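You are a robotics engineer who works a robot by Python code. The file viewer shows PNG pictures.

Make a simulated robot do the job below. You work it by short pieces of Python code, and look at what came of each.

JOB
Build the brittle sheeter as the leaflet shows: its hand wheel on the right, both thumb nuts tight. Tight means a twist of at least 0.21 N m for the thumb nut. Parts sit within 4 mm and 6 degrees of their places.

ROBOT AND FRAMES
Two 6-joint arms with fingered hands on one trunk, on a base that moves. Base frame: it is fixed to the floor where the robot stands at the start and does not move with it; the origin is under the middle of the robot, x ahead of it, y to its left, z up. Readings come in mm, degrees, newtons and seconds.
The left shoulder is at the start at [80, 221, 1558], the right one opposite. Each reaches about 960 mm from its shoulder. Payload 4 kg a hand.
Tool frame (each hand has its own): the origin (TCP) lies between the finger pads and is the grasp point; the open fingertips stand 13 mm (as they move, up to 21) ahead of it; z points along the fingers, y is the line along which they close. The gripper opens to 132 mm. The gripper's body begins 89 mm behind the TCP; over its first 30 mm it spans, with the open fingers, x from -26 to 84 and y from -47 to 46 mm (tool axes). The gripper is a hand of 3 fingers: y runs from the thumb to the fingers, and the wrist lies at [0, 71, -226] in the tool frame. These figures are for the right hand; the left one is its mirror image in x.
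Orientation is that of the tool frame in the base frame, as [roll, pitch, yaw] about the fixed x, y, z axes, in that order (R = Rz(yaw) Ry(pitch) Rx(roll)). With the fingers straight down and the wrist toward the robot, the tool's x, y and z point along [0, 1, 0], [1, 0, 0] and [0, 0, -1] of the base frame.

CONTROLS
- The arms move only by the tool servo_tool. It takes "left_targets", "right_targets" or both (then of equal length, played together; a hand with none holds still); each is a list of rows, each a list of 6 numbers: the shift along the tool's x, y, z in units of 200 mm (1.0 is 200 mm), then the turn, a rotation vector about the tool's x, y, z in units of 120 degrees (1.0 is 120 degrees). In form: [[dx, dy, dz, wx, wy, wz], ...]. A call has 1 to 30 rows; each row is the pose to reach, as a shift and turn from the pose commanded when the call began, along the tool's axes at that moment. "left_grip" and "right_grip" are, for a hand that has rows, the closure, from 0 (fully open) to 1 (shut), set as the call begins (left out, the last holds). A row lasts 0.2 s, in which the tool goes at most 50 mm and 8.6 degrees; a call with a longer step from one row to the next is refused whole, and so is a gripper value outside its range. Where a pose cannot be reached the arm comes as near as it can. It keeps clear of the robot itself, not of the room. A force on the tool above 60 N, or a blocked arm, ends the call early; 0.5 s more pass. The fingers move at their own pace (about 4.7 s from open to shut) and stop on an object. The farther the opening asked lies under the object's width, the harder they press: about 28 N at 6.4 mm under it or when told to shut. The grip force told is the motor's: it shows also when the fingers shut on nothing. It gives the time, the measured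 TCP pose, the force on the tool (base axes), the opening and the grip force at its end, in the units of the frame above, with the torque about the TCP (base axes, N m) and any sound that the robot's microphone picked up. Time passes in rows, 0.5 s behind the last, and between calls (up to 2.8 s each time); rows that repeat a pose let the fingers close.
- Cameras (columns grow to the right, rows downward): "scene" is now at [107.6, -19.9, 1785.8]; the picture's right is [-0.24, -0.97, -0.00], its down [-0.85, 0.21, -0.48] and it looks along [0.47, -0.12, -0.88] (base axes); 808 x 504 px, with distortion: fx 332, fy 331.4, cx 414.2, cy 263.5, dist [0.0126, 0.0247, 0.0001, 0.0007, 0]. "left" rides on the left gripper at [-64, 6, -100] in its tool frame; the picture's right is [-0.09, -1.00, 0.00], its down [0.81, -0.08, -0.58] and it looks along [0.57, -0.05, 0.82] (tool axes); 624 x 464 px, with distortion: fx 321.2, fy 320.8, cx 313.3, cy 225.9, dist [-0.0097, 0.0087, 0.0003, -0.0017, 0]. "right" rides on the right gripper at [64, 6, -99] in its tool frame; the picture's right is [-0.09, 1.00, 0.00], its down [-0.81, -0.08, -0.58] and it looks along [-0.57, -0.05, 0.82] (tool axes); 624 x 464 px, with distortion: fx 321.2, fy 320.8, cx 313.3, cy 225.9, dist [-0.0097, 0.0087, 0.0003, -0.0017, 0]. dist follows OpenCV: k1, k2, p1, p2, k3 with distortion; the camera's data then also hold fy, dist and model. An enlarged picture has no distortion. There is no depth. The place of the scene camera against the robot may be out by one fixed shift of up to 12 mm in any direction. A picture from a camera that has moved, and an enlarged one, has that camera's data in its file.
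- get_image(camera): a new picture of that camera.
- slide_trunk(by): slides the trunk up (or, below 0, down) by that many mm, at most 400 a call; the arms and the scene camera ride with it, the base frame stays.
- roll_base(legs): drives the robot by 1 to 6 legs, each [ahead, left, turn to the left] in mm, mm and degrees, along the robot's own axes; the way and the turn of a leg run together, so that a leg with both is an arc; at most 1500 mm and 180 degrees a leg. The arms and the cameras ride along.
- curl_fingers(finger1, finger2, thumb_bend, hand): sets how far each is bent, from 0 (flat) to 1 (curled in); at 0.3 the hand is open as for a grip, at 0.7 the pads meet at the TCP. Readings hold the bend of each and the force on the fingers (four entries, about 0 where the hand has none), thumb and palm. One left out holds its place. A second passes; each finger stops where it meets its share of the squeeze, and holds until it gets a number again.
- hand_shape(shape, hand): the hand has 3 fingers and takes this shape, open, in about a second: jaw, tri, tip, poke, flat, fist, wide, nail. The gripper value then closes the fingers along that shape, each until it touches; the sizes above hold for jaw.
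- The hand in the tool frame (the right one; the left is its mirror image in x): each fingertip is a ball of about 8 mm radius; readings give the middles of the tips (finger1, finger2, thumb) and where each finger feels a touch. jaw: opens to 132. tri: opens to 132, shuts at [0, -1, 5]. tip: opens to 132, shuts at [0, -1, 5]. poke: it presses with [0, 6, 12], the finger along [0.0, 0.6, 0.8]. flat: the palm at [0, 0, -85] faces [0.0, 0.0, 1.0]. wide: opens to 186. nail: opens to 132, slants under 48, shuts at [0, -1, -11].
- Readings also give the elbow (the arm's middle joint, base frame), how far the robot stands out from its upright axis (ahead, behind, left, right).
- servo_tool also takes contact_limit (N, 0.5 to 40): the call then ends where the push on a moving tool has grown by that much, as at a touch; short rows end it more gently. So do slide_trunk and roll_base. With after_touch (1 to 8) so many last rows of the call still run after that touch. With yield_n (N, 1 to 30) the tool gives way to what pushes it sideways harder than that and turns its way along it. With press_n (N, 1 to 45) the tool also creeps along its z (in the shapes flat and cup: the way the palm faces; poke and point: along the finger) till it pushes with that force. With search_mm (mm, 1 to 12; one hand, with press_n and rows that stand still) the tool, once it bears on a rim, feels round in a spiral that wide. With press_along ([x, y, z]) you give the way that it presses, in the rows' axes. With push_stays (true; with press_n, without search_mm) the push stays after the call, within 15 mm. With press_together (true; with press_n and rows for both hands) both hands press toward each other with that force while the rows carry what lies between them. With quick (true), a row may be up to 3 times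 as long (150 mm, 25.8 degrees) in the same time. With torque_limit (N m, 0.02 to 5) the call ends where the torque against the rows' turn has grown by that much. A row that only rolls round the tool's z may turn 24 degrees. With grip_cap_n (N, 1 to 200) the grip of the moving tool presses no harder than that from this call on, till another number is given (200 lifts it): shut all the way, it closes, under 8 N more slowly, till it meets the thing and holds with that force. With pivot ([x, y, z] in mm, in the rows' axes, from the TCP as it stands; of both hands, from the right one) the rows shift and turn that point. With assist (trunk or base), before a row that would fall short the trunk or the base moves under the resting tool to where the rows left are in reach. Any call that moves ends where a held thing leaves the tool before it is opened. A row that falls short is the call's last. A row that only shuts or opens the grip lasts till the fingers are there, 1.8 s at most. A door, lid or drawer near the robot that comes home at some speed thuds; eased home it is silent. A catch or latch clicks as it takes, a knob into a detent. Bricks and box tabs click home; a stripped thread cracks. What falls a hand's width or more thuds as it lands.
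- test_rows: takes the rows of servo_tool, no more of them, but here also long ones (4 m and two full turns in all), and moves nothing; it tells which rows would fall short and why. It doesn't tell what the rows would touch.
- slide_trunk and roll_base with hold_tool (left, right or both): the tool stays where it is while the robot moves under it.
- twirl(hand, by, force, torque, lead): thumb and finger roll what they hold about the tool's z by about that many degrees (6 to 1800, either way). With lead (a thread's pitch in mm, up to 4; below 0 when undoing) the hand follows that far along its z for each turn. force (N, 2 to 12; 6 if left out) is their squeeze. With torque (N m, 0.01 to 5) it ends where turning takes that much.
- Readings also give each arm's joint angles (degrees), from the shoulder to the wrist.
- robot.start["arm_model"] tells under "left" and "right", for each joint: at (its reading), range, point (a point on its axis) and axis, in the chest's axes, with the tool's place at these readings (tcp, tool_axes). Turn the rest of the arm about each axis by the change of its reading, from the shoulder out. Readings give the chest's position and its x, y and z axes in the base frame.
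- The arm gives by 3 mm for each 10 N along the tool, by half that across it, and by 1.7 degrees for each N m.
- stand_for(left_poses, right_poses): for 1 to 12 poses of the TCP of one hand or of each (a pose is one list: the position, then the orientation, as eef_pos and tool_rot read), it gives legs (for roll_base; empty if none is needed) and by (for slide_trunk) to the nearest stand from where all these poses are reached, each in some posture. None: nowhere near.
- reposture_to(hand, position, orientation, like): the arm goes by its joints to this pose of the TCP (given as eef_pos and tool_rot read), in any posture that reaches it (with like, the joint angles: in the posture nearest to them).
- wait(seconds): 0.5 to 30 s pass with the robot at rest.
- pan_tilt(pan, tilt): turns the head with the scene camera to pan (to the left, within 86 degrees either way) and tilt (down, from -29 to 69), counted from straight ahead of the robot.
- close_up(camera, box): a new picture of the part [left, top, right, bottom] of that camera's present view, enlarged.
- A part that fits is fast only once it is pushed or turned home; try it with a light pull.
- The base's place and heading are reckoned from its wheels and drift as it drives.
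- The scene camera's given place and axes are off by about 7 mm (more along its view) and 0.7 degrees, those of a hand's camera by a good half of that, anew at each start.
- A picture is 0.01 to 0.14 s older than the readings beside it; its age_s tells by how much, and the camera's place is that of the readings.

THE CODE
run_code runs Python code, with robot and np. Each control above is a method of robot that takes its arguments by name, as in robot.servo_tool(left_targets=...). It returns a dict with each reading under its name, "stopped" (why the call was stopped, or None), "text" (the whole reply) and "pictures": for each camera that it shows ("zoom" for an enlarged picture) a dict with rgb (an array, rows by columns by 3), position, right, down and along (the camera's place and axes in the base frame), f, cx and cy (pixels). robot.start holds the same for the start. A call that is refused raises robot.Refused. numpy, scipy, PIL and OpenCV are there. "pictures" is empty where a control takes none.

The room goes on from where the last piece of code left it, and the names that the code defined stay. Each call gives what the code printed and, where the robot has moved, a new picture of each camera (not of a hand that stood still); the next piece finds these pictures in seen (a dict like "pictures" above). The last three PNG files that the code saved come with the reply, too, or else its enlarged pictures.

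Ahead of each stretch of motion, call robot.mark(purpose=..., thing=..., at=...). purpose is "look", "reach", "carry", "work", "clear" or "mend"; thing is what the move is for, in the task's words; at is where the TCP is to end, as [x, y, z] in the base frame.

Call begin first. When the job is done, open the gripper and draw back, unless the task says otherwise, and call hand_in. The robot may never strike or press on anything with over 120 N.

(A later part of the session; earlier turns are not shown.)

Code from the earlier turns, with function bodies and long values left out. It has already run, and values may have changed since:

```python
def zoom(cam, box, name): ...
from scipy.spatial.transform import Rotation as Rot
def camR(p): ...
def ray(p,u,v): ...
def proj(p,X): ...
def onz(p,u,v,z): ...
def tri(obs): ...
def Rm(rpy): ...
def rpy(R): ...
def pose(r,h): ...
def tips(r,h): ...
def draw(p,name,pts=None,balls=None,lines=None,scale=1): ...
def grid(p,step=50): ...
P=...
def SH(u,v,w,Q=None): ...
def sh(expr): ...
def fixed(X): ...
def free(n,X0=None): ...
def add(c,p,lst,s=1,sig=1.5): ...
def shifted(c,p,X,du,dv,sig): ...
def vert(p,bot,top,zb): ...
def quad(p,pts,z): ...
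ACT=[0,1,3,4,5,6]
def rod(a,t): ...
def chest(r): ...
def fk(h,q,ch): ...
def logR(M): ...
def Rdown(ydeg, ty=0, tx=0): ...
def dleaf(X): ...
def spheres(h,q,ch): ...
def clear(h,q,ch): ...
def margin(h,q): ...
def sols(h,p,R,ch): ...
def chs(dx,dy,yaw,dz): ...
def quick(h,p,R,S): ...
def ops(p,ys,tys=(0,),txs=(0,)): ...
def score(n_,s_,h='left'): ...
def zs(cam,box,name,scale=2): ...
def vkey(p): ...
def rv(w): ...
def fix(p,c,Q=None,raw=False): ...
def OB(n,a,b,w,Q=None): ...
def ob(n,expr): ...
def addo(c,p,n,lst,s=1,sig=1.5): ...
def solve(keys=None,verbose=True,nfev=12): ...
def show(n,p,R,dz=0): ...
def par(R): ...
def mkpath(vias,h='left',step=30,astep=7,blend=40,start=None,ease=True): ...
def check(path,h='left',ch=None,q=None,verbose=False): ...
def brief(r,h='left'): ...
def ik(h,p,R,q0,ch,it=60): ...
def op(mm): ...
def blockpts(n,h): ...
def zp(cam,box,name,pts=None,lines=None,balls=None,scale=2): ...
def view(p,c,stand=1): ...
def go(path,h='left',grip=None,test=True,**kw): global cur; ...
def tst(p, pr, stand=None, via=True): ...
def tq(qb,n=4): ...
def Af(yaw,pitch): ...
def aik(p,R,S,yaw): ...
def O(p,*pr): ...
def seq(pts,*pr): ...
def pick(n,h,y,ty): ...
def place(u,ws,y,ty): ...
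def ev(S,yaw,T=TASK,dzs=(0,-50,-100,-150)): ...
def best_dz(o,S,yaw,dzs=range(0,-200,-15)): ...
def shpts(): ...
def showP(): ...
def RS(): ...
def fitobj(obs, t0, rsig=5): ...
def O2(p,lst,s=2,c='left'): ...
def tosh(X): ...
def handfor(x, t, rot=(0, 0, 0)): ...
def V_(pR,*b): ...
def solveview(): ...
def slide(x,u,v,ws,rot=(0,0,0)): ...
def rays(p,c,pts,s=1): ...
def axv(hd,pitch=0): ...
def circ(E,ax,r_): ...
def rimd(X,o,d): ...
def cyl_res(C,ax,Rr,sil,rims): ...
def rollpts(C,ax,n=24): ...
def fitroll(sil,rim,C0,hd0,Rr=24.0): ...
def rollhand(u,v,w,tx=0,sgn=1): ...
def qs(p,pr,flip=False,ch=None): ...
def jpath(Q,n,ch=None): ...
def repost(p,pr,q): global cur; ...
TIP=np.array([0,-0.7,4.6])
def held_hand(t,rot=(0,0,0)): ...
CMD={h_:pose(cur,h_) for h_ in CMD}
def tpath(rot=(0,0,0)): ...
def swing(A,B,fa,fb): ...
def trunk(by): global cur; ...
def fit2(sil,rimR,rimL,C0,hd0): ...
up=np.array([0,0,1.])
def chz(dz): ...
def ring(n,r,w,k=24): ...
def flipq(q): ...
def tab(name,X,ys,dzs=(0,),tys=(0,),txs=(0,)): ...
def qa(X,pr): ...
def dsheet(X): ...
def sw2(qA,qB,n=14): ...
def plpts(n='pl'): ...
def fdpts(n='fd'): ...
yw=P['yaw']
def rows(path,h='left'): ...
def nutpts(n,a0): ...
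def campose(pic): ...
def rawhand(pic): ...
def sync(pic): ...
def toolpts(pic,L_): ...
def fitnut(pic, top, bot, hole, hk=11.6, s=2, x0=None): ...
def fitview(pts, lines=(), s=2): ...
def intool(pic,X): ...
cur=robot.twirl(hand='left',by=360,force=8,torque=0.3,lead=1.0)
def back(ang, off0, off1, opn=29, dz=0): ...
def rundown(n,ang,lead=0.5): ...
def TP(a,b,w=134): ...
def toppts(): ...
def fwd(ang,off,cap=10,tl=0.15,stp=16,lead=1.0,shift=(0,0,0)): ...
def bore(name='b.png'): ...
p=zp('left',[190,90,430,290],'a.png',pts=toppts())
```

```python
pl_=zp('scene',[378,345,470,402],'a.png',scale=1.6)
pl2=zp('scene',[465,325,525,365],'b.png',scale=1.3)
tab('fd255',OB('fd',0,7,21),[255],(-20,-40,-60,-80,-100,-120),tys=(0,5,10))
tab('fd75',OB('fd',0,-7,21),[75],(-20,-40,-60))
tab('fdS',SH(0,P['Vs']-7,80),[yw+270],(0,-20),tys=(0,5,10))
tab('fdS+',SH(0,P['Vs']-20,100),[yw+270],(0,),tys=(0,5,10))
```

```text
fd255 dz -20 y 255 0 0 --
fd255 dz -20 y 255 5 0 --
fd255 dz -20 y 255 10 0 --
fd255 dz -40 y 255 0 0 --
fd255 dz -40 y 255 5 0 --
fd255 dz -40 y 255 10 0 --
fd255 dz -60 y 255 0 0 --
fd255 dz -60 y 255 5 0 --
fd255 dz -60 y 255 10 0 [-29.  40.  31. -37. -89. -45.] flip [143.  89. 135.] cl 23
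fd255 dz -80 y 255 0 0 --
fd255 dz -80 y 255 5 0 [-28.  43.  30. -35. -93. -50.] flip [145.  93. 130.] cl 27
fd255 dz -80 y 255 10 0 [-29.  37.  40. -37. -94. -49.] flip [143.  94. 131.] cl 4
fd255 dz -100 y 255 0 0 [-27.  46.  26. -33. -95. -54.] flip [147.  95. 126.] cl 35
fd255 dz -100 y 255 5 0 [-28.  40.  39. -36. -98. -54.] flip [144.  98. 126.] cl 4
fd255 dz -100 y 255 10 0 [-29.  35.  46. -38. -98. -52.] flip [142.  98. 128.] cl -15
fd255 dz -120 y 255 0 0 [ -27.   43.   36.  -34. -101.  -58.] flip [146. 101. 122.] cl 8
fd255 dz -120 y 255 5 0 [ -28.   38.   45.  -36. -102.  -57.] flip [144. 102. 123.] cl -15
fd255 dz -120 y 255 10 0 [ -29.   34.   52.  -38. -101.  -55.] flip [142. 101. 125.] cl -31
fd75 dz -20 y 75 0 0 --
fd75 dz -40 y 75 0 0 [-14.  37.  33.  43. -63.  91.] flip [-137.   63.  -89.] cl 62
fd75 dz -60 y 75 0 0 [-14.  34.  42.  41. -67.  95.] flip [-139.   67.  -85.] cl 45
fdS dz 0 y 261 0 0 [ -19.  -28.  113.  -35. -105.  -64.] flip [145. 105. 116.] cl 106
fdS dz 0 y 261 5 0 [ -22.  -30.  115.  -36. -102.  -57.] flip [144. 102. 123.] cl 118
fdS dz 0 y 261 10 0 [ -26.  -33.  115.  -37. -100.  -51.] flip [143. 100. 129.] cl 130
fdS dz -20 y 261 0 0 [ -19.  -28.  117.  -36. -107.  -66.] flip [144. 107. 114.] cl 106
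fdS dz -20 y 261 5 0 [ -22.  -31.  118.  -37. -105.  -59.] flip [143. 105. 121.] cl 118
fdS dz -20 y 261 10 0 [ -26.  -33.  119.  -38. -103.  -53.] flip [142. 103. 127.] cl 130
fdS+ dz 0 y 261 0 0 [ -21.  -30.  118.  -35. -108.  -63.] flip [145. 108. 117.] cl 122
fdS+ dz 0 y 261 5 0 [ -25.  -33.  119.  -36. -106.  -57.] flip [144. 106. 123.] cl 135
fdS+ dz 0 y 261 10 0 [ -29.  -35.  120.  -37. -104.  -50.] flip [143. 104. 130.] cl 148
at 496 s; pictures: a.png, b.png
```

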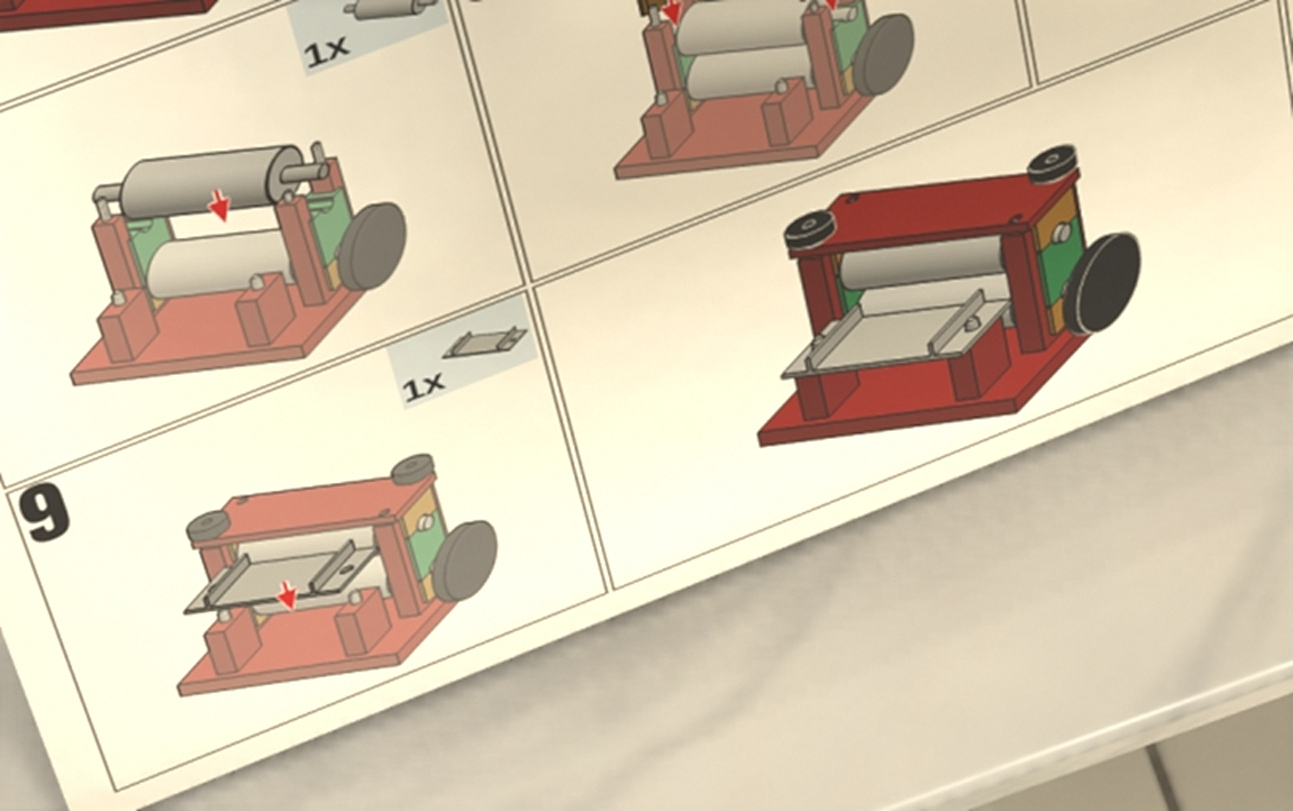

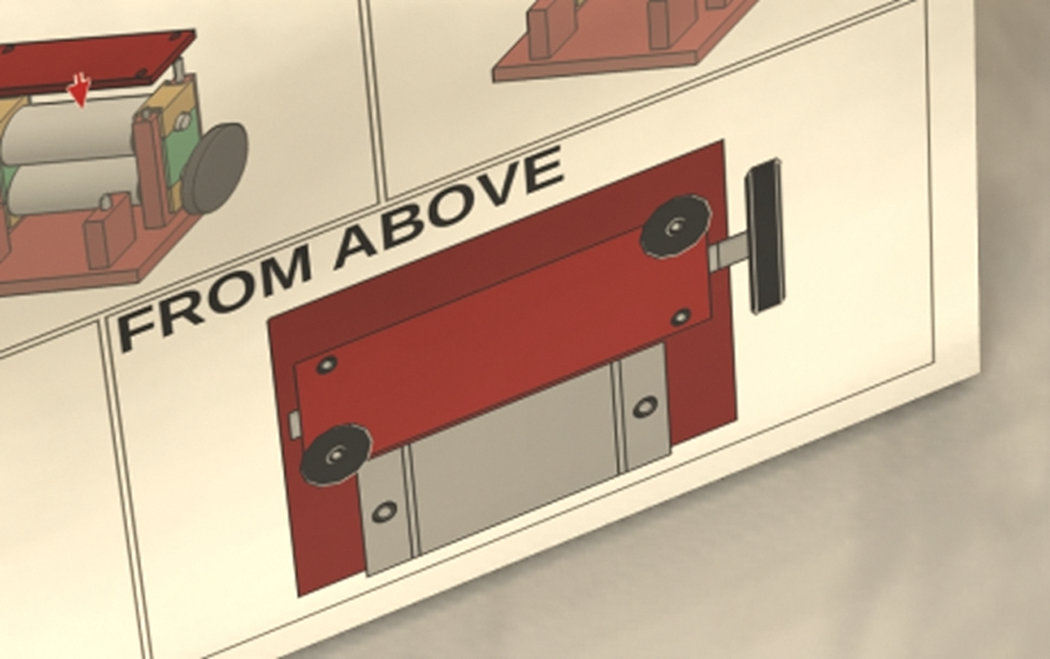

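```python
prf=(P['fd_a']+180,2,-0.9); Rf=Rdown(*prf); gf=OB('fd',0,6,20.6)-Rf@TIP
tab('fd',OB('fd',0,6,20.6),[prf[0]],(-80,-85,-90,-95,-100),tys=(2,),txs=(-0.9,))
a=rawhand(p); CMD['left']=((a[0]+CMD['left'][0])/2,CMD['left'][1])
p0,R0=CMD['left']
path0=[(p0,R0),(p0+up*2,R0)]
path=path0+mkpath([(p0+[2,0,30],(204,0,0),14),([600,50,1040],(220,0,0),60),([715,-110,1015],(240,1,-1),70),(gf+up*90,prf)],step=36,astep=8,start=path0[-1])
q=check(path,verbose=True)
prS=(yw+270,2,-0.9); RS_=Rdown(*prS); 
def fS(v,w): return SH(0,P['Vs']-6+v,w+13.1)-RS_@TIP
path2=mkpath([([700,-110,1030],(243,1,-1),60),(fS(90,165),(250,1,-2),40),(fS(-16,160),(255,2,-1),20),(fS(-16,100),prS,12),(fS(0,82),prS)],step=30,start=(gf+up*90,Rf))
print(); q=check(path+path2,verbose=True)
print(robot.test_rows(left_targets=rows(path[2::2]+path2[1::2]+[(fS(0,68),RS_)]))['text'])
```

```text
fd dz -80 y 255 2 -0.9 [-27.  48.  20. -33. -90. -51.] flip [147.  90. 129.] cl 50
fd dz -85 y 255 2 -0.9 [-27.  46.  25. -33. -92. -52.] flip [147.  92. 128.] cl 40
fd dz -90 y 255 2 -0.9 [-27.  44.  28. -33. -94. -53.] flip [147.  94. 127.] cl 31
fd dz -95 y 255 2 -0.9 [-27.  43.  31. -34. -95. -54.] flip [146.  95. 126.] cl 25
fd dz -100 y 255 2 -0.9 [-27.  43.  33. -34. -97. -55.] flip [146.  97. 125.] cl 18
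0 [ 499.  105. 1011.] [-157.    0.   -0.] [  13.  -35.  128.  -22.  -59. -145.] e=0.0 cl=212
1 [ 499.  105. 1013.] [-157.    0.   -0.] [  13.  -35.  128.  -22.  -59. -145.] e=0.0 cl=212
2 [ 500.  105. 1027.] [-157.    0.   -0.] [  13.  -35.  130.  -22.  -61. -145.] e=0.0 cl=213
3 [ 517.   96. 1041.] [-153.    0.    0.] [  10.  -32.  131.  -25.  -68. -140.] e=0.1 cl=205
4 [ 548.   79. 1041.] [-148.    0.    0.] [   5.  -25.  127.  -29.  -74. -133.] e=0.1 cl=189
5 [ 577.   60. 1040.] [-144.    0.   -0.] [   2.  -19.  123.  -32.  -80. -127.] e=0.0 cl=170
6 [ 604.   38. 1037.] [-139.    0.   -0.] [  -1.  -13.  118.  -35.  -84. -121.] e=0.0 cl=152
7 [ 627.   12. 1034.] [-135.    0.   -0.] [  -4.   -8.  112.  -37.  -88. -115.] e=0.0 cl=134
8 [ 648.  -16. 1030.] [-132.    0.   -0.] [  -7.   -3.  106.  -38.  -91. -110.] e=0.0 cl=117
9 [ 668.  -45. 1025.] [-128.    1.   -1.] [  -9.    3.  100.  -39.  -94. -104.] e=0.0 cl=102
10 [ 687.  -73. 1021.] [-125.    1.   -1.] [-11.   8.  93. -39. -96. -99.] e=0.0 cl=90
11 [ 702. -105. 1015.] [-121.    1.   -1.] [-13.  13.  85. -40. -97. -93.] e=0.0 cl=79
12 [ 711. -138. 1009.] [-118.    1.   -1.] [-16.  18.  78. -39. -99. -86.] e=0.1 cl=71
13 [ 715. -172. 1003.] [-115.    1.   -1.] [ -19.   22.   70.  -39. -100.  -79.] e=0.1 cl=68
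14 [ 715. -206.  996.] [-112.    2.   -1.] [ -22.   27.   61.  -37. -100.  -72.] e=0.1 cl=68
15 [ 715. -241.  989.] [-109.    2.   -1.] [-24.  33.  50. -36. -99. -64.] e=0.0 cl=80
16 [ 715. -268.  984.] [-106.    2.   -1.] [-26.  39.  38. -34. -97. -58.] e=0.0 cl=98
17 [ 715. -282.  981.] [-105.    2.   -1.] [-27.  44.  28. -33. -94. -53.] e=0.0 cl=113
rows 18 ik_err 0.1 leaflet 68 limit 15.1 maxdq 12

0 [ 499.  105. 1011.] [-157.    0.   -0.] [  13.  -35.  128.  -22.  -59. -145.] e=0.0 cl=212
1 [ 499.  105. 1013.] [-157.    0.   -0.] [  13.  -35.  128.  -22.  -59. -145.] e=0.0 cl=212
2 [ 500.  105. 1027.] [-157.    0.   -0.] [  13.  -35.  130.  -22.  -61. -145.] e=0.0 cl=213
3 [ 517.   96. 1041.] [-153.    0.    0.] [  10.  -32.  131.  -25.  -68. -140.] e=0.1 cl=205
4 [ 548.   79. 1041.] [-148.    0.    0.] [   5.  -25.  127.  -29.  -74. -133.] e=0.1 cl=189
5 [ 577.   60. 1040.] [-144.    0.   -0.] [   2.  -19.  123.  -32.  -80. -127.] e=0.0 cl=170
6 [ 604.   38. 1037.] [-139.    0.   -0.] [  -1.  -13.  118.  -35.  -84. -121.] e=0.0 cl=152
7 [ 627.   12. 1034.] [-135.    0.   -0.] [  -4.   -8.  112.  -37.  -88. -115.] e=0.0 cl=134
8 [ 648.  -16. 1030.] [-132.    0.   -0.] [  -7.   -3.  106.  -38.  -91. -110.] e=0.0 cl=117
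9 [ 668.  -45. 1025.] [-128.    1.   -1.] [  -9.    3.  100.  -39.  -94. -104.] e=0.0 cl=102
10 [ 687.  -73. 1021.] [-125.    1.   -1.] [-11.   8.  93. -39. -96. -99.] e=0.0 cl=90
11 [ 702. -105. 1015.] [-121.    1.   -1.] [-13.  13.  85. -40. -97. -93.] e=0.0 cl=79
12 [ 711. -138. 1009.] [-118.    1.   -1.] [-16.  18.  78. -39. -99. -86.] e=0.1 cl=71
13 [ 715. -172. 1003.] [-115.    1.   -1.] [ -19.   22.   70.  -39. -100.  -79.] e=0.1 cl=68
14 [ 715. -206.  996.] [-112.    2.   -1.] [ -22.   27.   61.  -37. -100.  -72.] e=0.1 cl=68
15 [ 715. -241.  989.] [-109.    2.   -1.] [-24.  33.  50. -36. -99. -64.] e=0.0 cl=80
16 [ 715. -268.  984.] [-106.    2.   -1.] [-26.  39.  38. -34. -97. -58.] e=0.0 cl=98
17 [ 715. -282.  981.] [-105.    2.   -1.] [-27.  44.  28. -33. -94. -53.] e=0.0 cl=113
18 [ 714. -270.  984.] [-106.    2.   -1.] [-26.  40.  37. -34. -97. -57.] e=0.1 cl=100
19 [ 712. -248.  991.] [-107.    2.   -1.] [ -25.   34.   49.  -35. -100.  -63.] e=0.1 cl=83
20 [ 709. -220.  999.] [-109.    2.   -1.] [ -23.   29.   59.  -37. -102.  -69.] e=0.1 cl=71
21 [ 707. -191. 1007.] [-111.    1.   -1.] [ -21.   24.   68.  -38. -103.  -75.] e=0.0 cl=68
22 [ 704. -163. 1015.] [-113.    1.   -1.] [ -19.   20.   75.  -39. -103.  -80.] e=0.0 cl=71
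23 [ 698. -135. 1022.] [-115.    1.   -1.] [ -17.   16.   82.  -39. -103.  -85.] e=0.0 cl=75
24 [ 686. -109. 1028.] [-116.    1.   -1.] [ -15.   12.   88.  -40. -103.  -89.] e=0.0 cl=81
25 [ 669.  -86. 1032.] [-116.    1.   -1.] [ -14.    8.   94.  -40. -104.  -91.] e=0.0 cl=89
26 [ 647.  -67. 1035.] [-115.    1.   -1.] [ -13.    4.  100.  -40. -105.  -92.] e=0.0 cl=94
27 [ 624.  -48. 1037.] [-114.    1.   -1.] [ -12.   -0.  105.  -40. -106.  -92.] e=0.0 cl=102
28 [ 601.  -29. 1039.] [-113.    1.   -2.] [ -12.   -5.  110.  -40. -107.  -92.] e=0.0 cl=104
29 [ 579.  -11. 1041.] [-112.    1.   -2.] [ -11.   -9.  115.  -40. -107.  -92.] e=0.0 cl=107
30 [ 556.    8. 1043.] [-111.    1.   -2.] [ -10.  -13.  119.  -40. -107.  -92.] e=0.0 cl=115
31 [ 530.   23. 1044.] [-110.    1.   -2.] [ -10.  -18.  123.  -40. -107.  -91.] e=0.0 cl=123
32 [ 503.   32. 1044.] [-109.    1.   -2.] [ -12.  -22.  126.  -40. -108.  -88.] e=0.0 cl=129
33 [ 474.   38. 1042.] [-107.    2.   -1.] [ -15.  -27.  129.  -40. -109.  -83.] e=0.0 cl=134
34 [ 445.   42. 1041.] [-106.    2.   -1.] [ -19.  -31.  131.  -39. -111.  -77.] e=0.1 cl=143
35 [ 427.   45. 1022.] [-103.    2.   -1.] [ -22.  -33.  129.  -37. -111.  -69.] e=0.0 cl=144
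36 [427.  45. 992.] [-101.    2.   -1.] [ -22.  -32.  123.  -36. -109.  -64.] e=0.0 cl=136
37 [435.  44. 971.] [-99.   2.  -1.] [ -20.  -31.  119.  -35. -106.  -63.] e=0.0 cl=128
38 [442.  43. 962.] [-99.   2.  -1.] [ -19.  -29.  117.  -35. -105.  -64.] e=0.0 cl=119
rows 39 ik_err 0.1 leaflet 68 limit 4.0 maxdq 12
every row is in reach
left fingertips at the last pose, as now bent (base frame): [[428.0, 28.0, 944.0], [451.0, 23.0, 945.0], [445.0, 59.0, 946.0]]
at 496 s; pictures: scene
```

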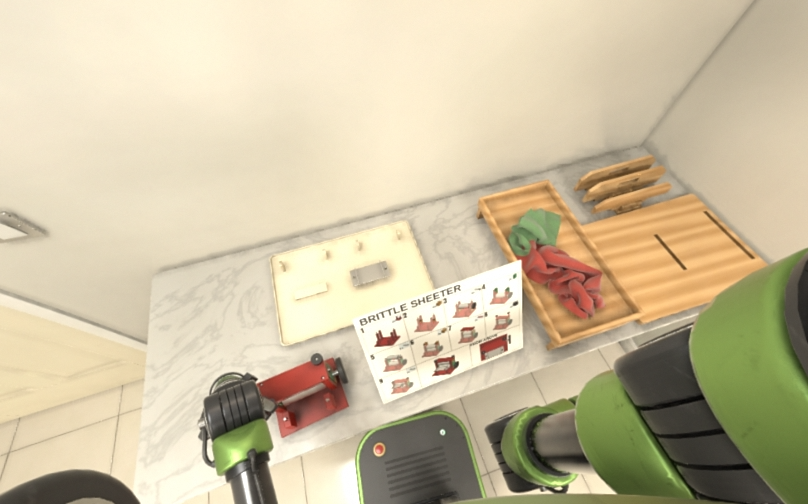

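```python
path0=[(p0+up*d,R0) for d in (0.2,0.5,1,4)]
path=path0+mkpath([(p0+[2,0,32],(204,0,0),14),([600,50,1040],(220,0,0),60),([715,-110,1015],(240,1,-1),70),(gf+up*88,prf)],step=36,astep=8,start=path0[-1])
check(path)
robot.mark(purpose='reach',thing='feed table',at=gf.tolist())
r=go(path,grip=op(98))
assert not r['stopped']
trunk(-58)
p=zp('left',[110,30,520,335],'a.png',pts=fdpts())
ps=zp('scene',[290,215,450,345],'b.png',scale=1.5)
print(clear('left',np.array(cur['left_joint angles']),chest(cur)))
```

```text
rows 20 ik_err 0.2 leaflet 67 limit 15.2 maxdq 13
t 502.9 stopped None | pos [ 712.6 -285.8  979.3] par [-105.4    2.    -0.9] | err [-2.03 -4.08  0.23] [-0.   0.  -0.3]
  F [-0.3, 0.0, -0.4] M [0.01, 0.0, -0.01] open 99.0 grip 0.1 ff [0.0, 0.0, 0.1, 0.1, 0.0, 0.1] tips [[-12.0, 56.9, 4.2], [11.8, 57.0, 4.3], [0.3, -57.8, 4.6]]
  q [-27.1, 41.7, 0.0, 33.5, -33.5, -95.7, -54.4] chest [129.7, -87.4, 1587.0]
   left joints allow a turn about the tool's z of [110.0, -10.0]
   stops so far 2
t 504.3 stopped None | pos [ 711.8 -284.1  923. ] par [-105.3    2.    -0.9] | err [0. 0. 0.] [0. 0. 0.]
  F [-0.7, 0.6, -0.3] M [0.01, -0.01, 0.0] open 99.0 grip 0.1 ff [0.0, 0.1, 0.0, 0.0, 0.0, 0.1] tips [[-12.0, 56.9, 4.2], [11.8, 57.0, 4.3], [0.3, -57.8, 4.6]]
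  q [-27.2, 41.8, 0.0, 33.6, -33.5, -95.9, -54.4] chest [130.1, -86.0, 1525.9]
   stops so far 2
[-781.0, 59.0]
50.05445170528949
at 504 s; pictures: scene, right, left, a.png, b.png
```

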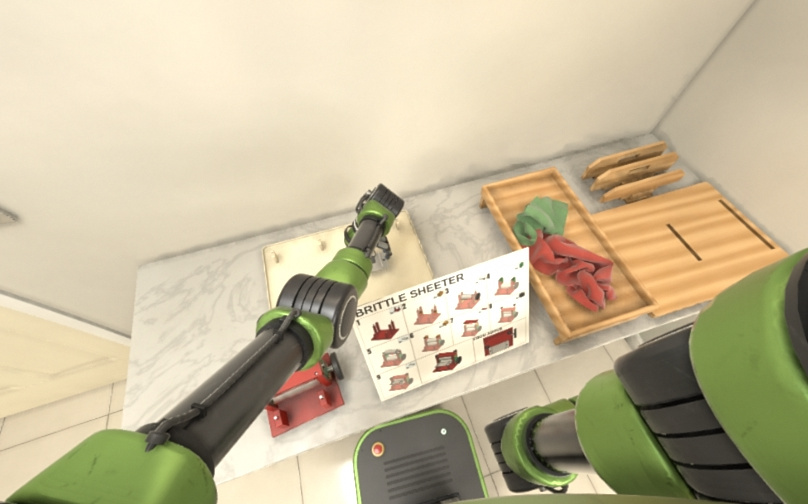

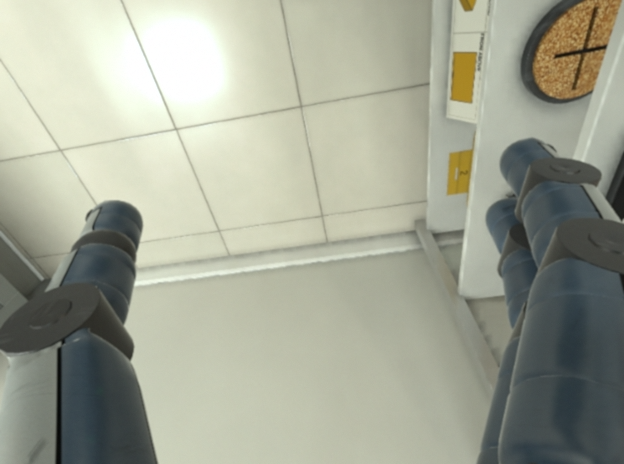

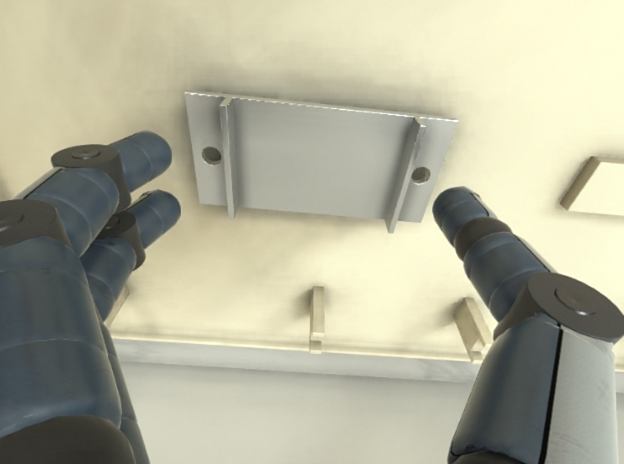

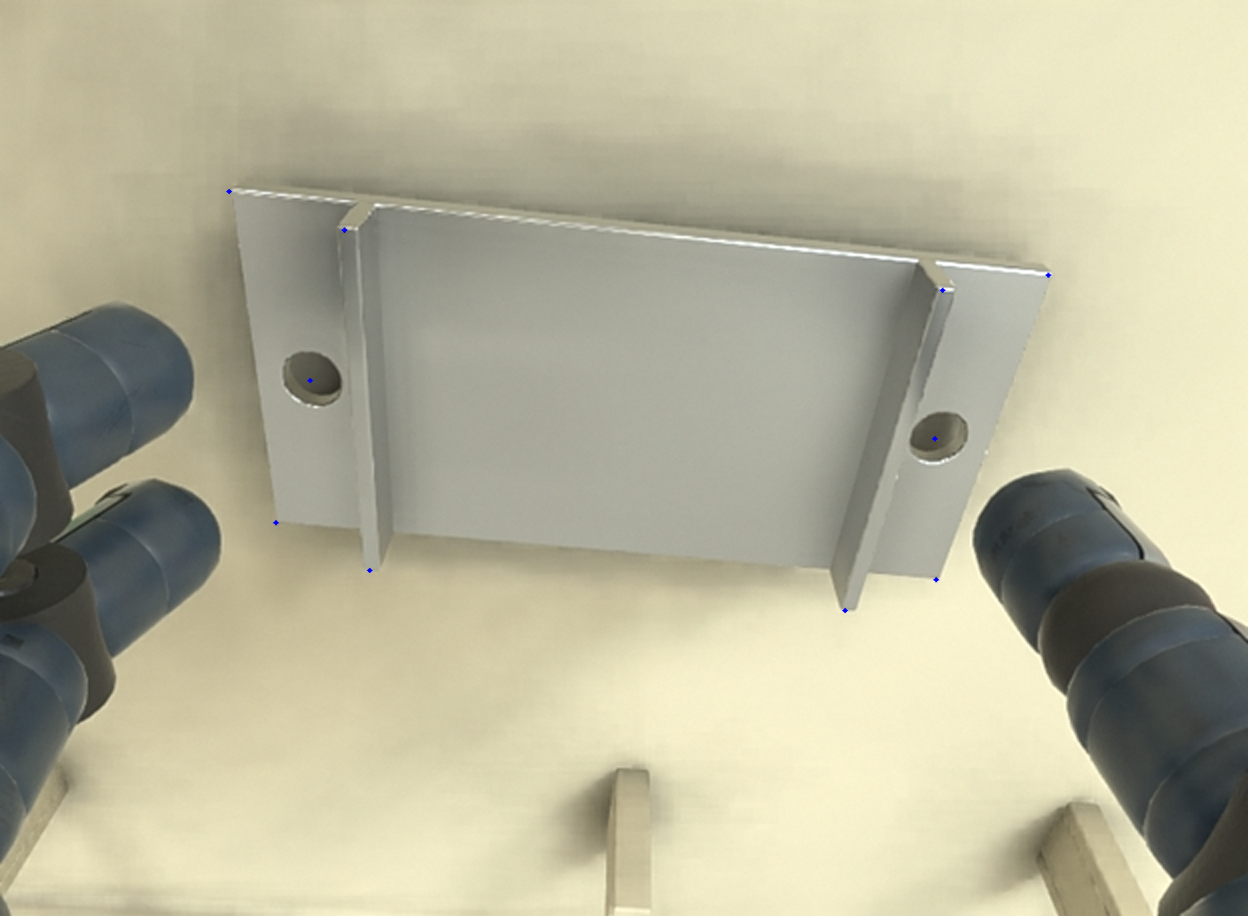

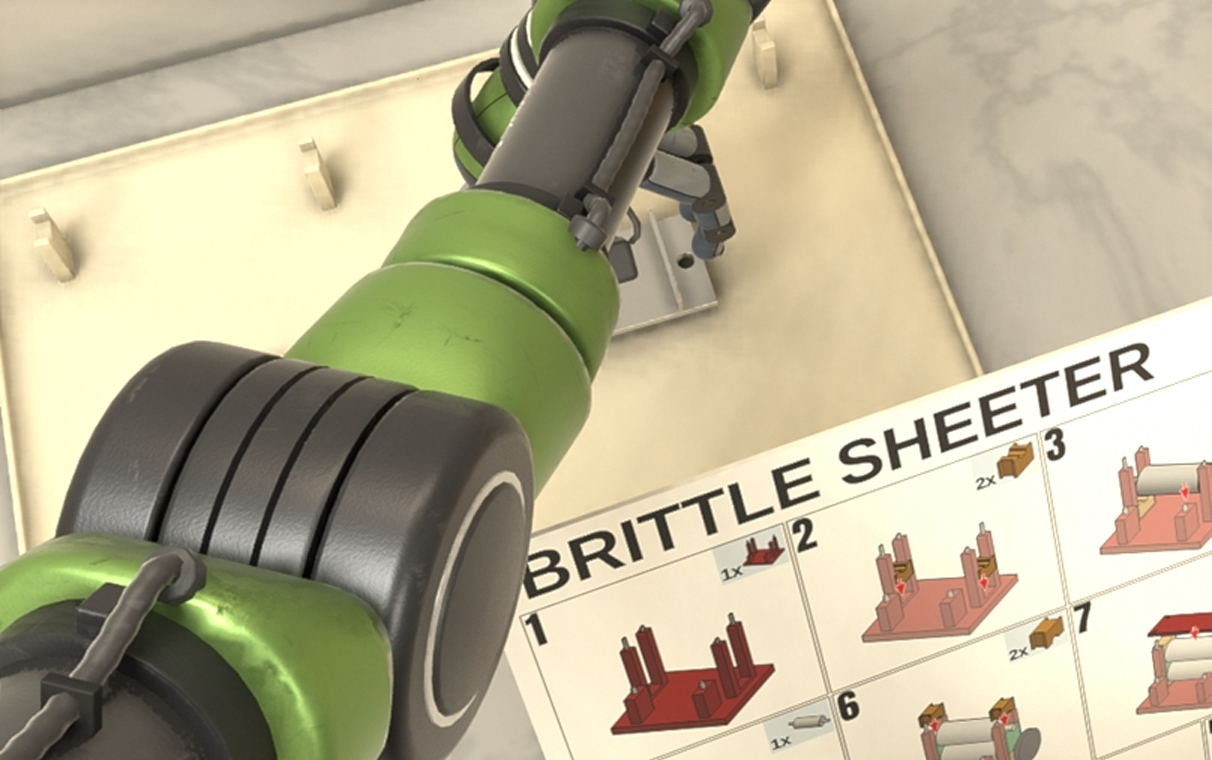

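```python
fL,fW,fR,fh,frh=P['fL'],P['fW'],P['fR'],P['fh'],P['frh']; Us=P['Us']
F_=lambda a,b,w: OB('fd',a,b,w)
fitview([(p,F_(-fL,fW,fh),231,190,0.7),(p,F_(fL,fW,fh),1051,274,0.7),(p,F_(-fL,-fW,fh),277,522,0.7),(p,F_(fL,-fW,fh),939,579,0.7),(p,F_(-Us,0,fh),312,379,0.7),(p,F_(Us,0,fh),938,438,0.7),
         (p,F_(-fR,fW,frh),348,229,0.7),(p,F_(fR,fW,frh),946,290,0.7),(p,F_(-fR,-fW,frh),372,570,0.7),(p,F_(fR,-fW,frh),848,610,0.7)])
print('table in tool',intool(p,F_(0,0,20.6)),CMD['left'][0]-gf,'elbow',cur['left_elbow'])
qn=np.array(cur['left_joint angles']); ch=chest(cur); pm,Rm,pts_,_=fk('left',qn,ch); print('model tcp',pm,'elbow',pts_[3])
prf=(P['fd_a']+180,2,-0.2); Rf=Rdown(*prf); TIPW=np.array([0,-0.5,4.4]); gf=F_(0,6,20.6)-Rf@TIPW
for dz in (-8,-12,-16,-20,-24):
    q,e=ik('left',pm+gf-CMD['left'][0],Rf@CMD['left'][1].T@Rm,qn,chz(dz)); 
    t=robot.test_rows(left_targets=rows([(gf-up*dz,Rf),(gf-up*(dz+3),Rf)]))['text']
    print(dz,q[ACT].round(0),round(e,1),'cl',round(clear('left',q,chz(dz))),'elbow',fk('left',q,chz(dz))[2][3].round(0),t[:100].split('\n')[0])
```

```text
view [ 0.04 -0.53 -0.15  0.02 -0.01  0.02] sd [0.13 0.14 0.18 0.12 0.13 0.07] res [ 0.3  0.2  0.5  0.1  0.5  0.  -0.3  0.1  0.2  0.4 -0.3  0.1 -0.5 -0.2  0.1 -0.5 -0.2 -0.1 -0.3  0. ]
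table in tool [ 6.3  -5.32 36.5 ] [-2.55 -3.53 31.71] elbow [466.2, -108.8, 1274.9]
model tcp [ 711.05 -282.51  922.66] elbow [ 466.76 -108.06 1272.02]
-8 [-27.  50.  12. -34. -85. -47.] 1.2 cl 66 elbow [ 491. -133. 1309.] left hand would fall short: row 1, 2 (row 1: the arm is stretched; short by 3.0 mm and 0.0 degrees; 
-12 [-27.  48.  17. -34. -88. -49.] 0.1 cl 57 elbow [ 486. -127. 1294.] every row is in reach
-16 [-27.  46.  22. -34. -91. -51.] 0.2 cl 47 elbow [ 480. -120. 1277.] every row is in reach
-20 [-27.  45.  26. -34. -92. -52.] 0.0 cl 40 elbow [ 476. -117. 1267.] every row is in reach
-24 [-27.  44.  28. -34. -94. -53.] 0.1 cl 33 elbow [ 473. -114. 1258.] every row is in reach
at 504 s; pictures: scene
```

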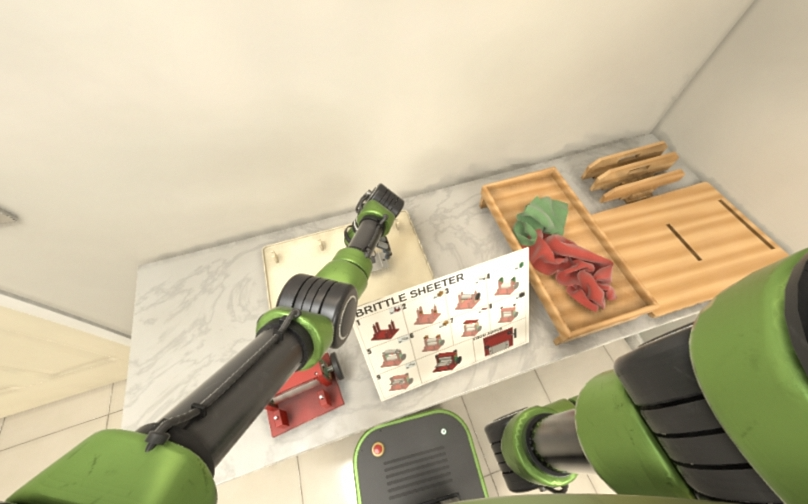

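```python
pb_,Rb_=CMD['left']
trunk(-16)
p=zp('left',[110,30,520,335],'a.png',pts=fdpts())
CMD['left']=(0.7*(pb_-up*16)+0.3*rawhand(p)[0],Rb_); print(CMD['left'][0]-gf, rawhand(p)[0]-gf)
r=go([(gf+up*d,Rf) for d in (12,7,3,1.2)])
p=zp('left',[110,50,520,355],'a.png',pts=fdpts())
a=rawhand(p); print(a[1].T@(F_(0,0,20.6)-a[0]))
```

```text
Traceback (most recent call last):
  File "code188", line 2, in <module>
    trunk(-16)
    ~~~~~^^^^^
  File "code92", line 5, in trunk
    for h_ in CMD: CMD[h_]=pose(cur,h_)
                           ~~~~^^^^^^^^
  File "code8", line 4, in pose
    def pose(r,h): return np.array(r[h+'_eef_pos'],float), Rm(r[h+'_tool_rot'])
                                                           ~~^^^^^^^^^^^^^^^^^^
TypeError: 'numpy.ndarray' object is not callable
at 505 s; pictures: scene, right, left
```

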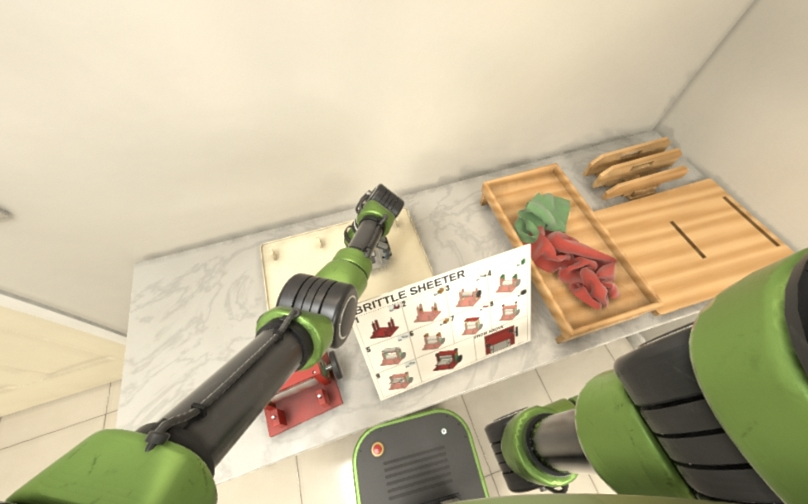

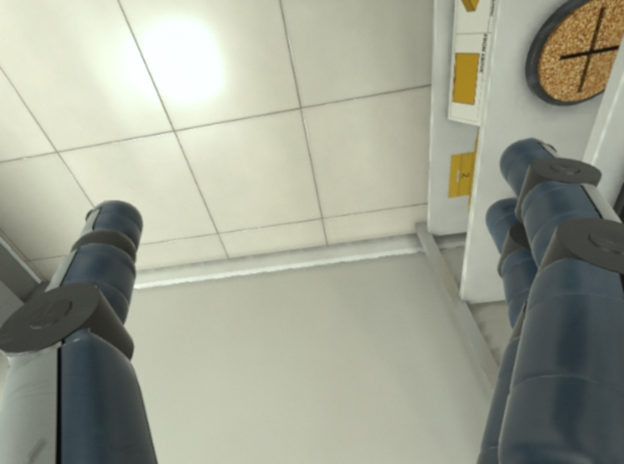

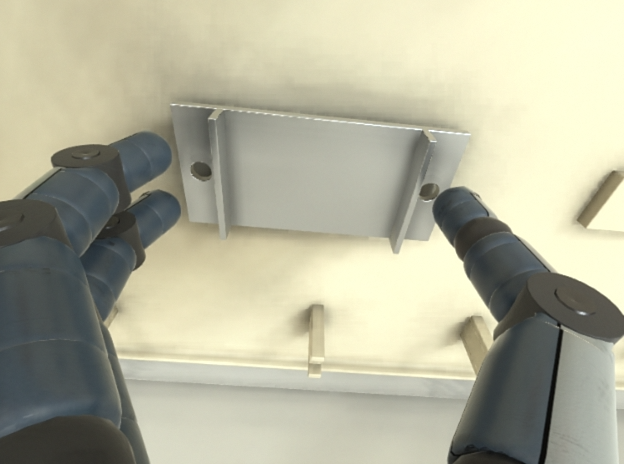

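```python
def Rm(e): return Rot.from_euler('xyz',e,degrees=True).as_matrix()
CMD['right']=pose(cur,'right'); print(pose(cur,'left')[0],par(pose(cur,'left')[1]),cur['trunk travel left (down, up)'],cur['stopped'])
p=zp('left',[110,30,520,335],'a.png',pts=fdpts())
CMD['left']=(0.7*(pb_-up*16)+0.3*rawhand(p)[0],Rb_); print(CMD['left'][0]-gf, rawhand(p)[0]-gf)
assert abs(par(pose(cur,'left')[1])[0]+105.3)<1
r=go([(gf+up*d,Rf) for d in (12,7,3,1.2)])
p=zp('left',[110,50,520,355],'a.png',pts=fdpts())
a=rawhand(p); print(a[1].T@(F_(0,0,20.6)-a[0]))
```

```text
[ 713.9 -283.7  905.5] [-105.3    2.    -0.9] [-765.0, 75.0] None
[-2.58 -3.72 15.8 ] [-2.53 -3.85 15.52]
t 506.4 stopped None | pos [ 716.1 -281.8  891.2] par [-105.2    1.7   -0.1] | err [ 1.43 -0.22 -0.86] [ 0.17  0.26 -0.1 ]
  F [0.5, -0.6, -0.1] M [0.01, 0.02, -0.02] open 99.0 grip 0.1 ff [0.1, 0.0, 0.1, 0.1, 0.1, 0.0] tips [[-12.0, 56.9, 4.2], [11.8, 57.0, 4.3], [0.3, -57.8, 4.6]]
  q [-26.9, 46.7, 0.0, 21.1, -33.8, -90.2, -50.7] chest [129.2, -86.8, 1512.2]
   left joints allow a turn about the tool's z of [110.0, 0.0]
   stops so far 2
[ 4.56 -0.84  6.92]
at 506 s; pictures: scene, left, a.png
```

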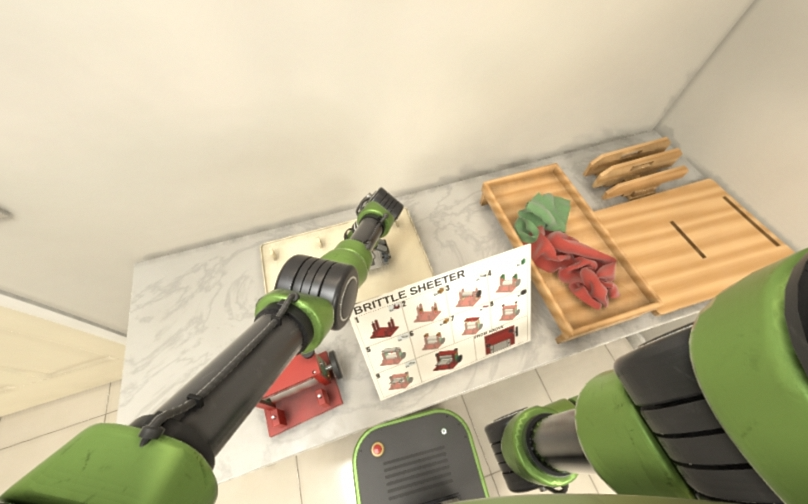

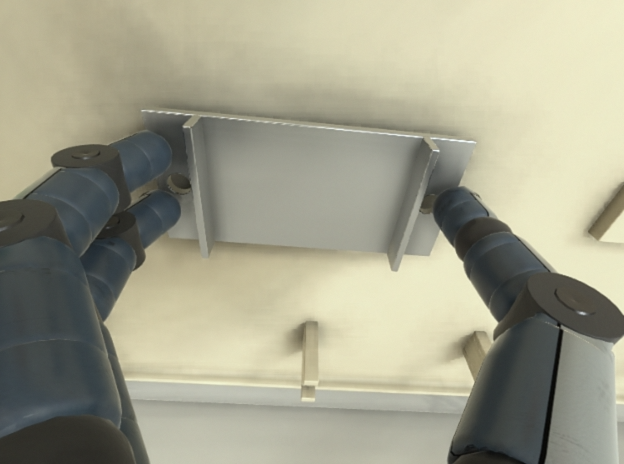

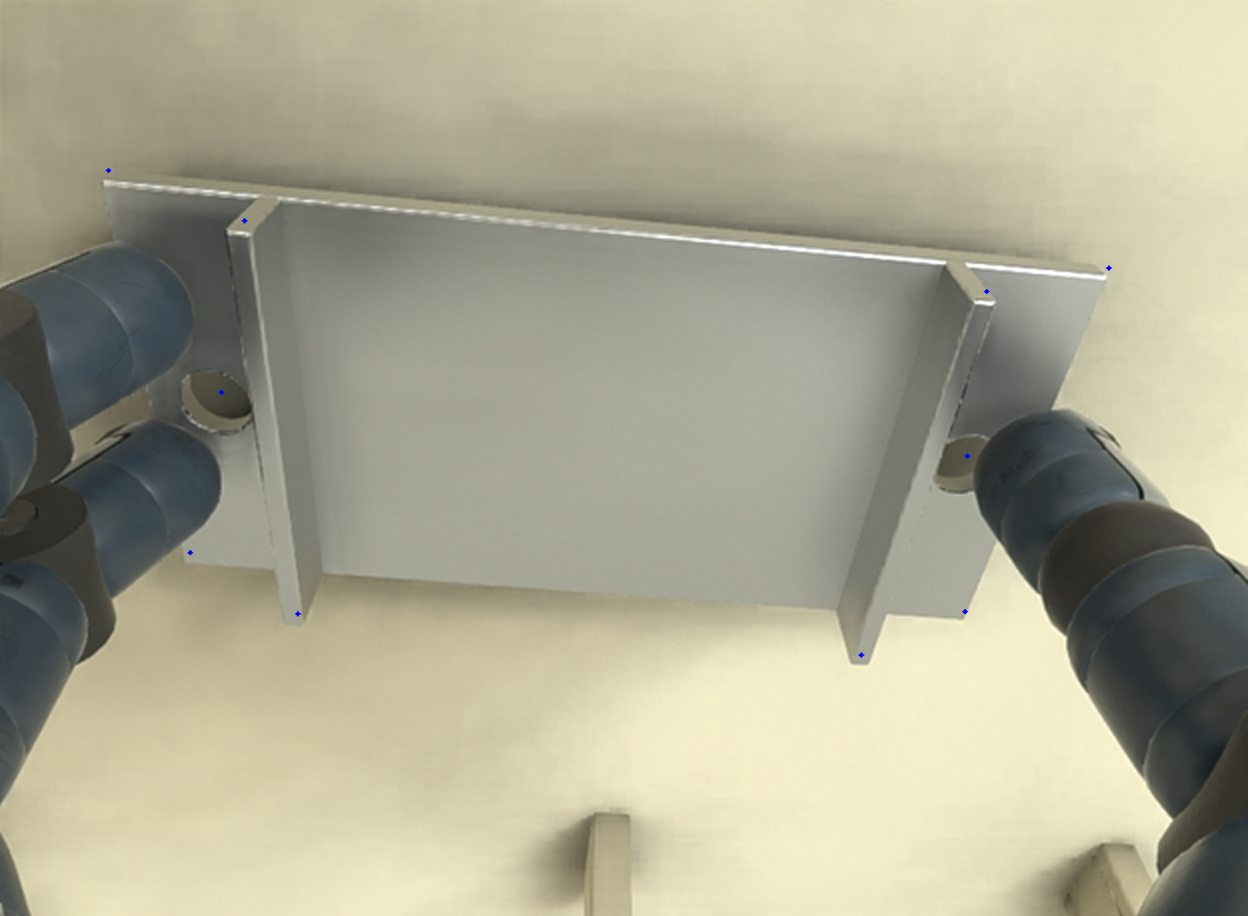

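```python
fitview([(p,F_(-fL,fW,fh),104,182,0.7),(p,F_(fL,fW,fh),1107,277,0.7),(p,F_(-fL,-fW,fh),186,562,0.7),(p,F_(fL,-fW,fh),964,620,0.7),(p,F_(-Us,0,fh),217,402,0.7),
         (p,F_(-fR,fW,frh),240,233,0.7),(p,F_(fR,fW,frh),984,302,0.7),(p,F_(-fR,-fW,frh),294,624,0.7),(p,F_(fR,-fW,frh),859,664,0.7)])
print('table in tool',intool(p,F_(0,0,20.6)),CMD['left'][0]-gf,par(CMD['left'][1]))
print('tip heights',toolpts(p,[[-12,57,4.8],[12,57,4.8],[0,-58,4.2]])[:,2]-F_(0,0,0)[2])
draw(fix(p,'left'),'a.png',pts=fdpts(),balls=toolpts(p,[[-12,57,4.8],[12,57,4.8],[0,-58,4.2]]),scale=2)
print(robot.test_rows(left_targets=rows([(gf,Rf),(gf-up*1.5,Rf)]))['text'])
```

```text
view [-0.85  0.49 -1.11  0.04  0.03 -0.05] sd [0.08 0.09 0.13 0.11 0.12 0.07] res [-0.4 -0.4 -0.2  0.4  0.6 -0.  -0.4 -0.1  0.3  0.2 -0.3 -0.3  0.1  0.2  0.3 -0.2  0.3  0.1]
table in tool [ 5.55 -0.59  5.84] [ 0.39 -0.17  1.27] [-105.21    1.72   -0.2 ]
tip heights [21.43 22.17 21.73]
every row is in reach
left fingertips at the last pose, as now bent (base frame): [[688.0, -333.0, 883.0], [711.0, -339.0, 884.0], [730.0, -225.0, 884.0]]
at 506 s; pictures: scene, a.png
```

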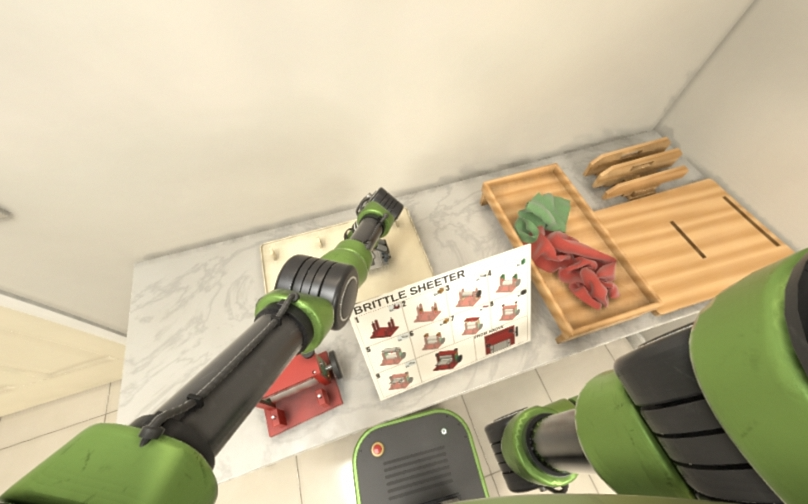

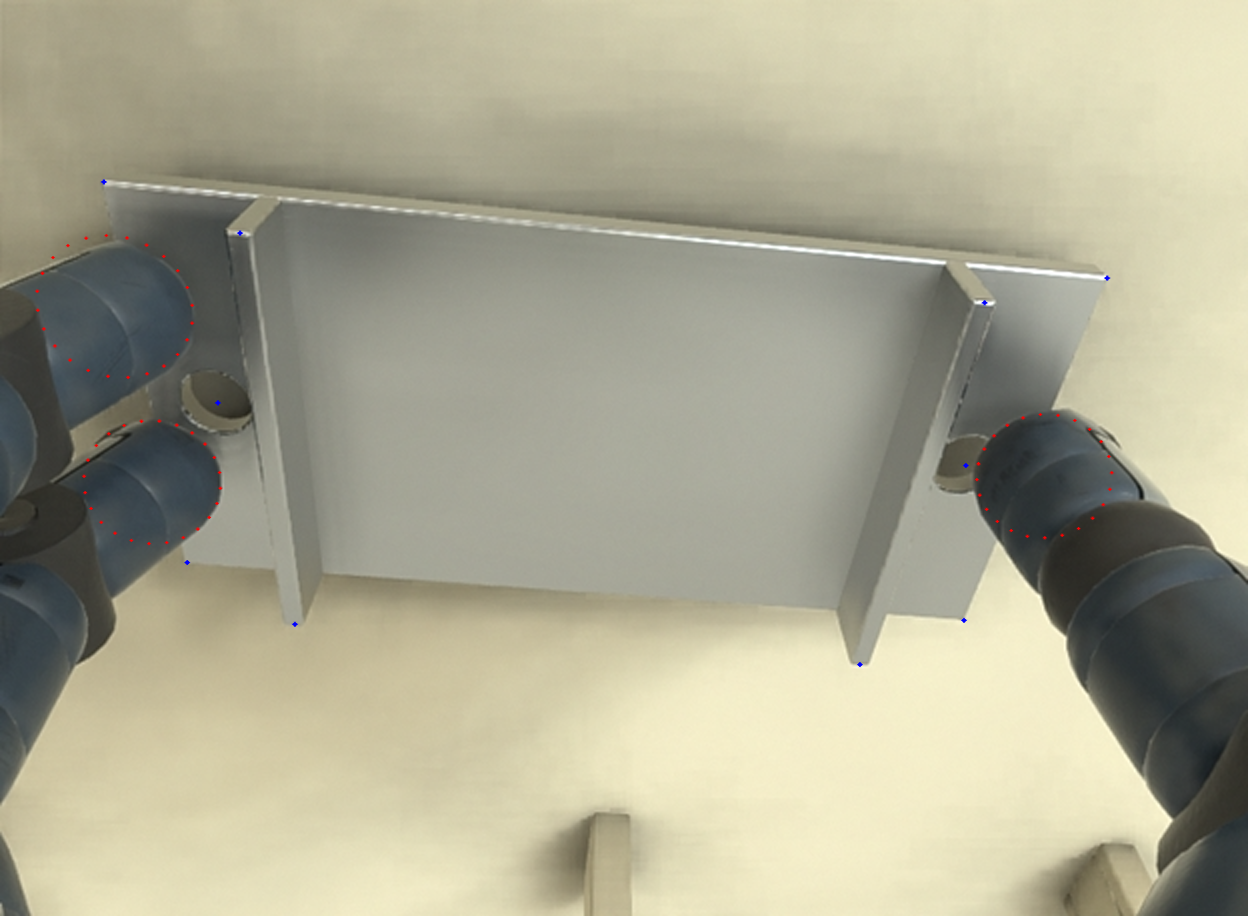

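```python
p0,R0=CMD['left']; p0=p0-up*1.7
r=go([(p0,R0)]*5,grip=1.0,grip_cap_n=14,test=False)
p=zp('left',[110,50,520,355],'a.png',pts=fdpts())
```

```text
t 507.6 stopped None | pos [ 714.1 -282.3  889.6] par [-105.2    1.7   -0.3] | err [-0.96 -0.54 -0.83] [-0.09  0.04  0.  ]
  F [0.1, -0.4, 2.5] M [-0.15, 0.08, 0.02] open 83.7 grip 5.6 ff [4.3, 2.3, 0.0, 0.1, 5.0, 0.0] tips [[-11.9, 51.8, 5.2], [11.9, 48.1, 4.7], [0.1, -51.8, 4.9]]
  q [-26.9, 47.6, 0.0, 19.1, -33.6, -89.1, -50.1] chest [128.8, -86.7, 1512.2]
   left_mean force [-0.06, -0.64, 2.37]
   left_touch [[-16.0, 54.8, 14.1], [12.5, 42.0, 5.6], [-0.3, -47.2, 6.0]]
   right_mean force [0.16, -0.09, -0.06]
   left joints allow a turn about the tool's z of [110.0, 0.0]
   stops so far 2
at 508 s; pictures: scene, left, a.png
```

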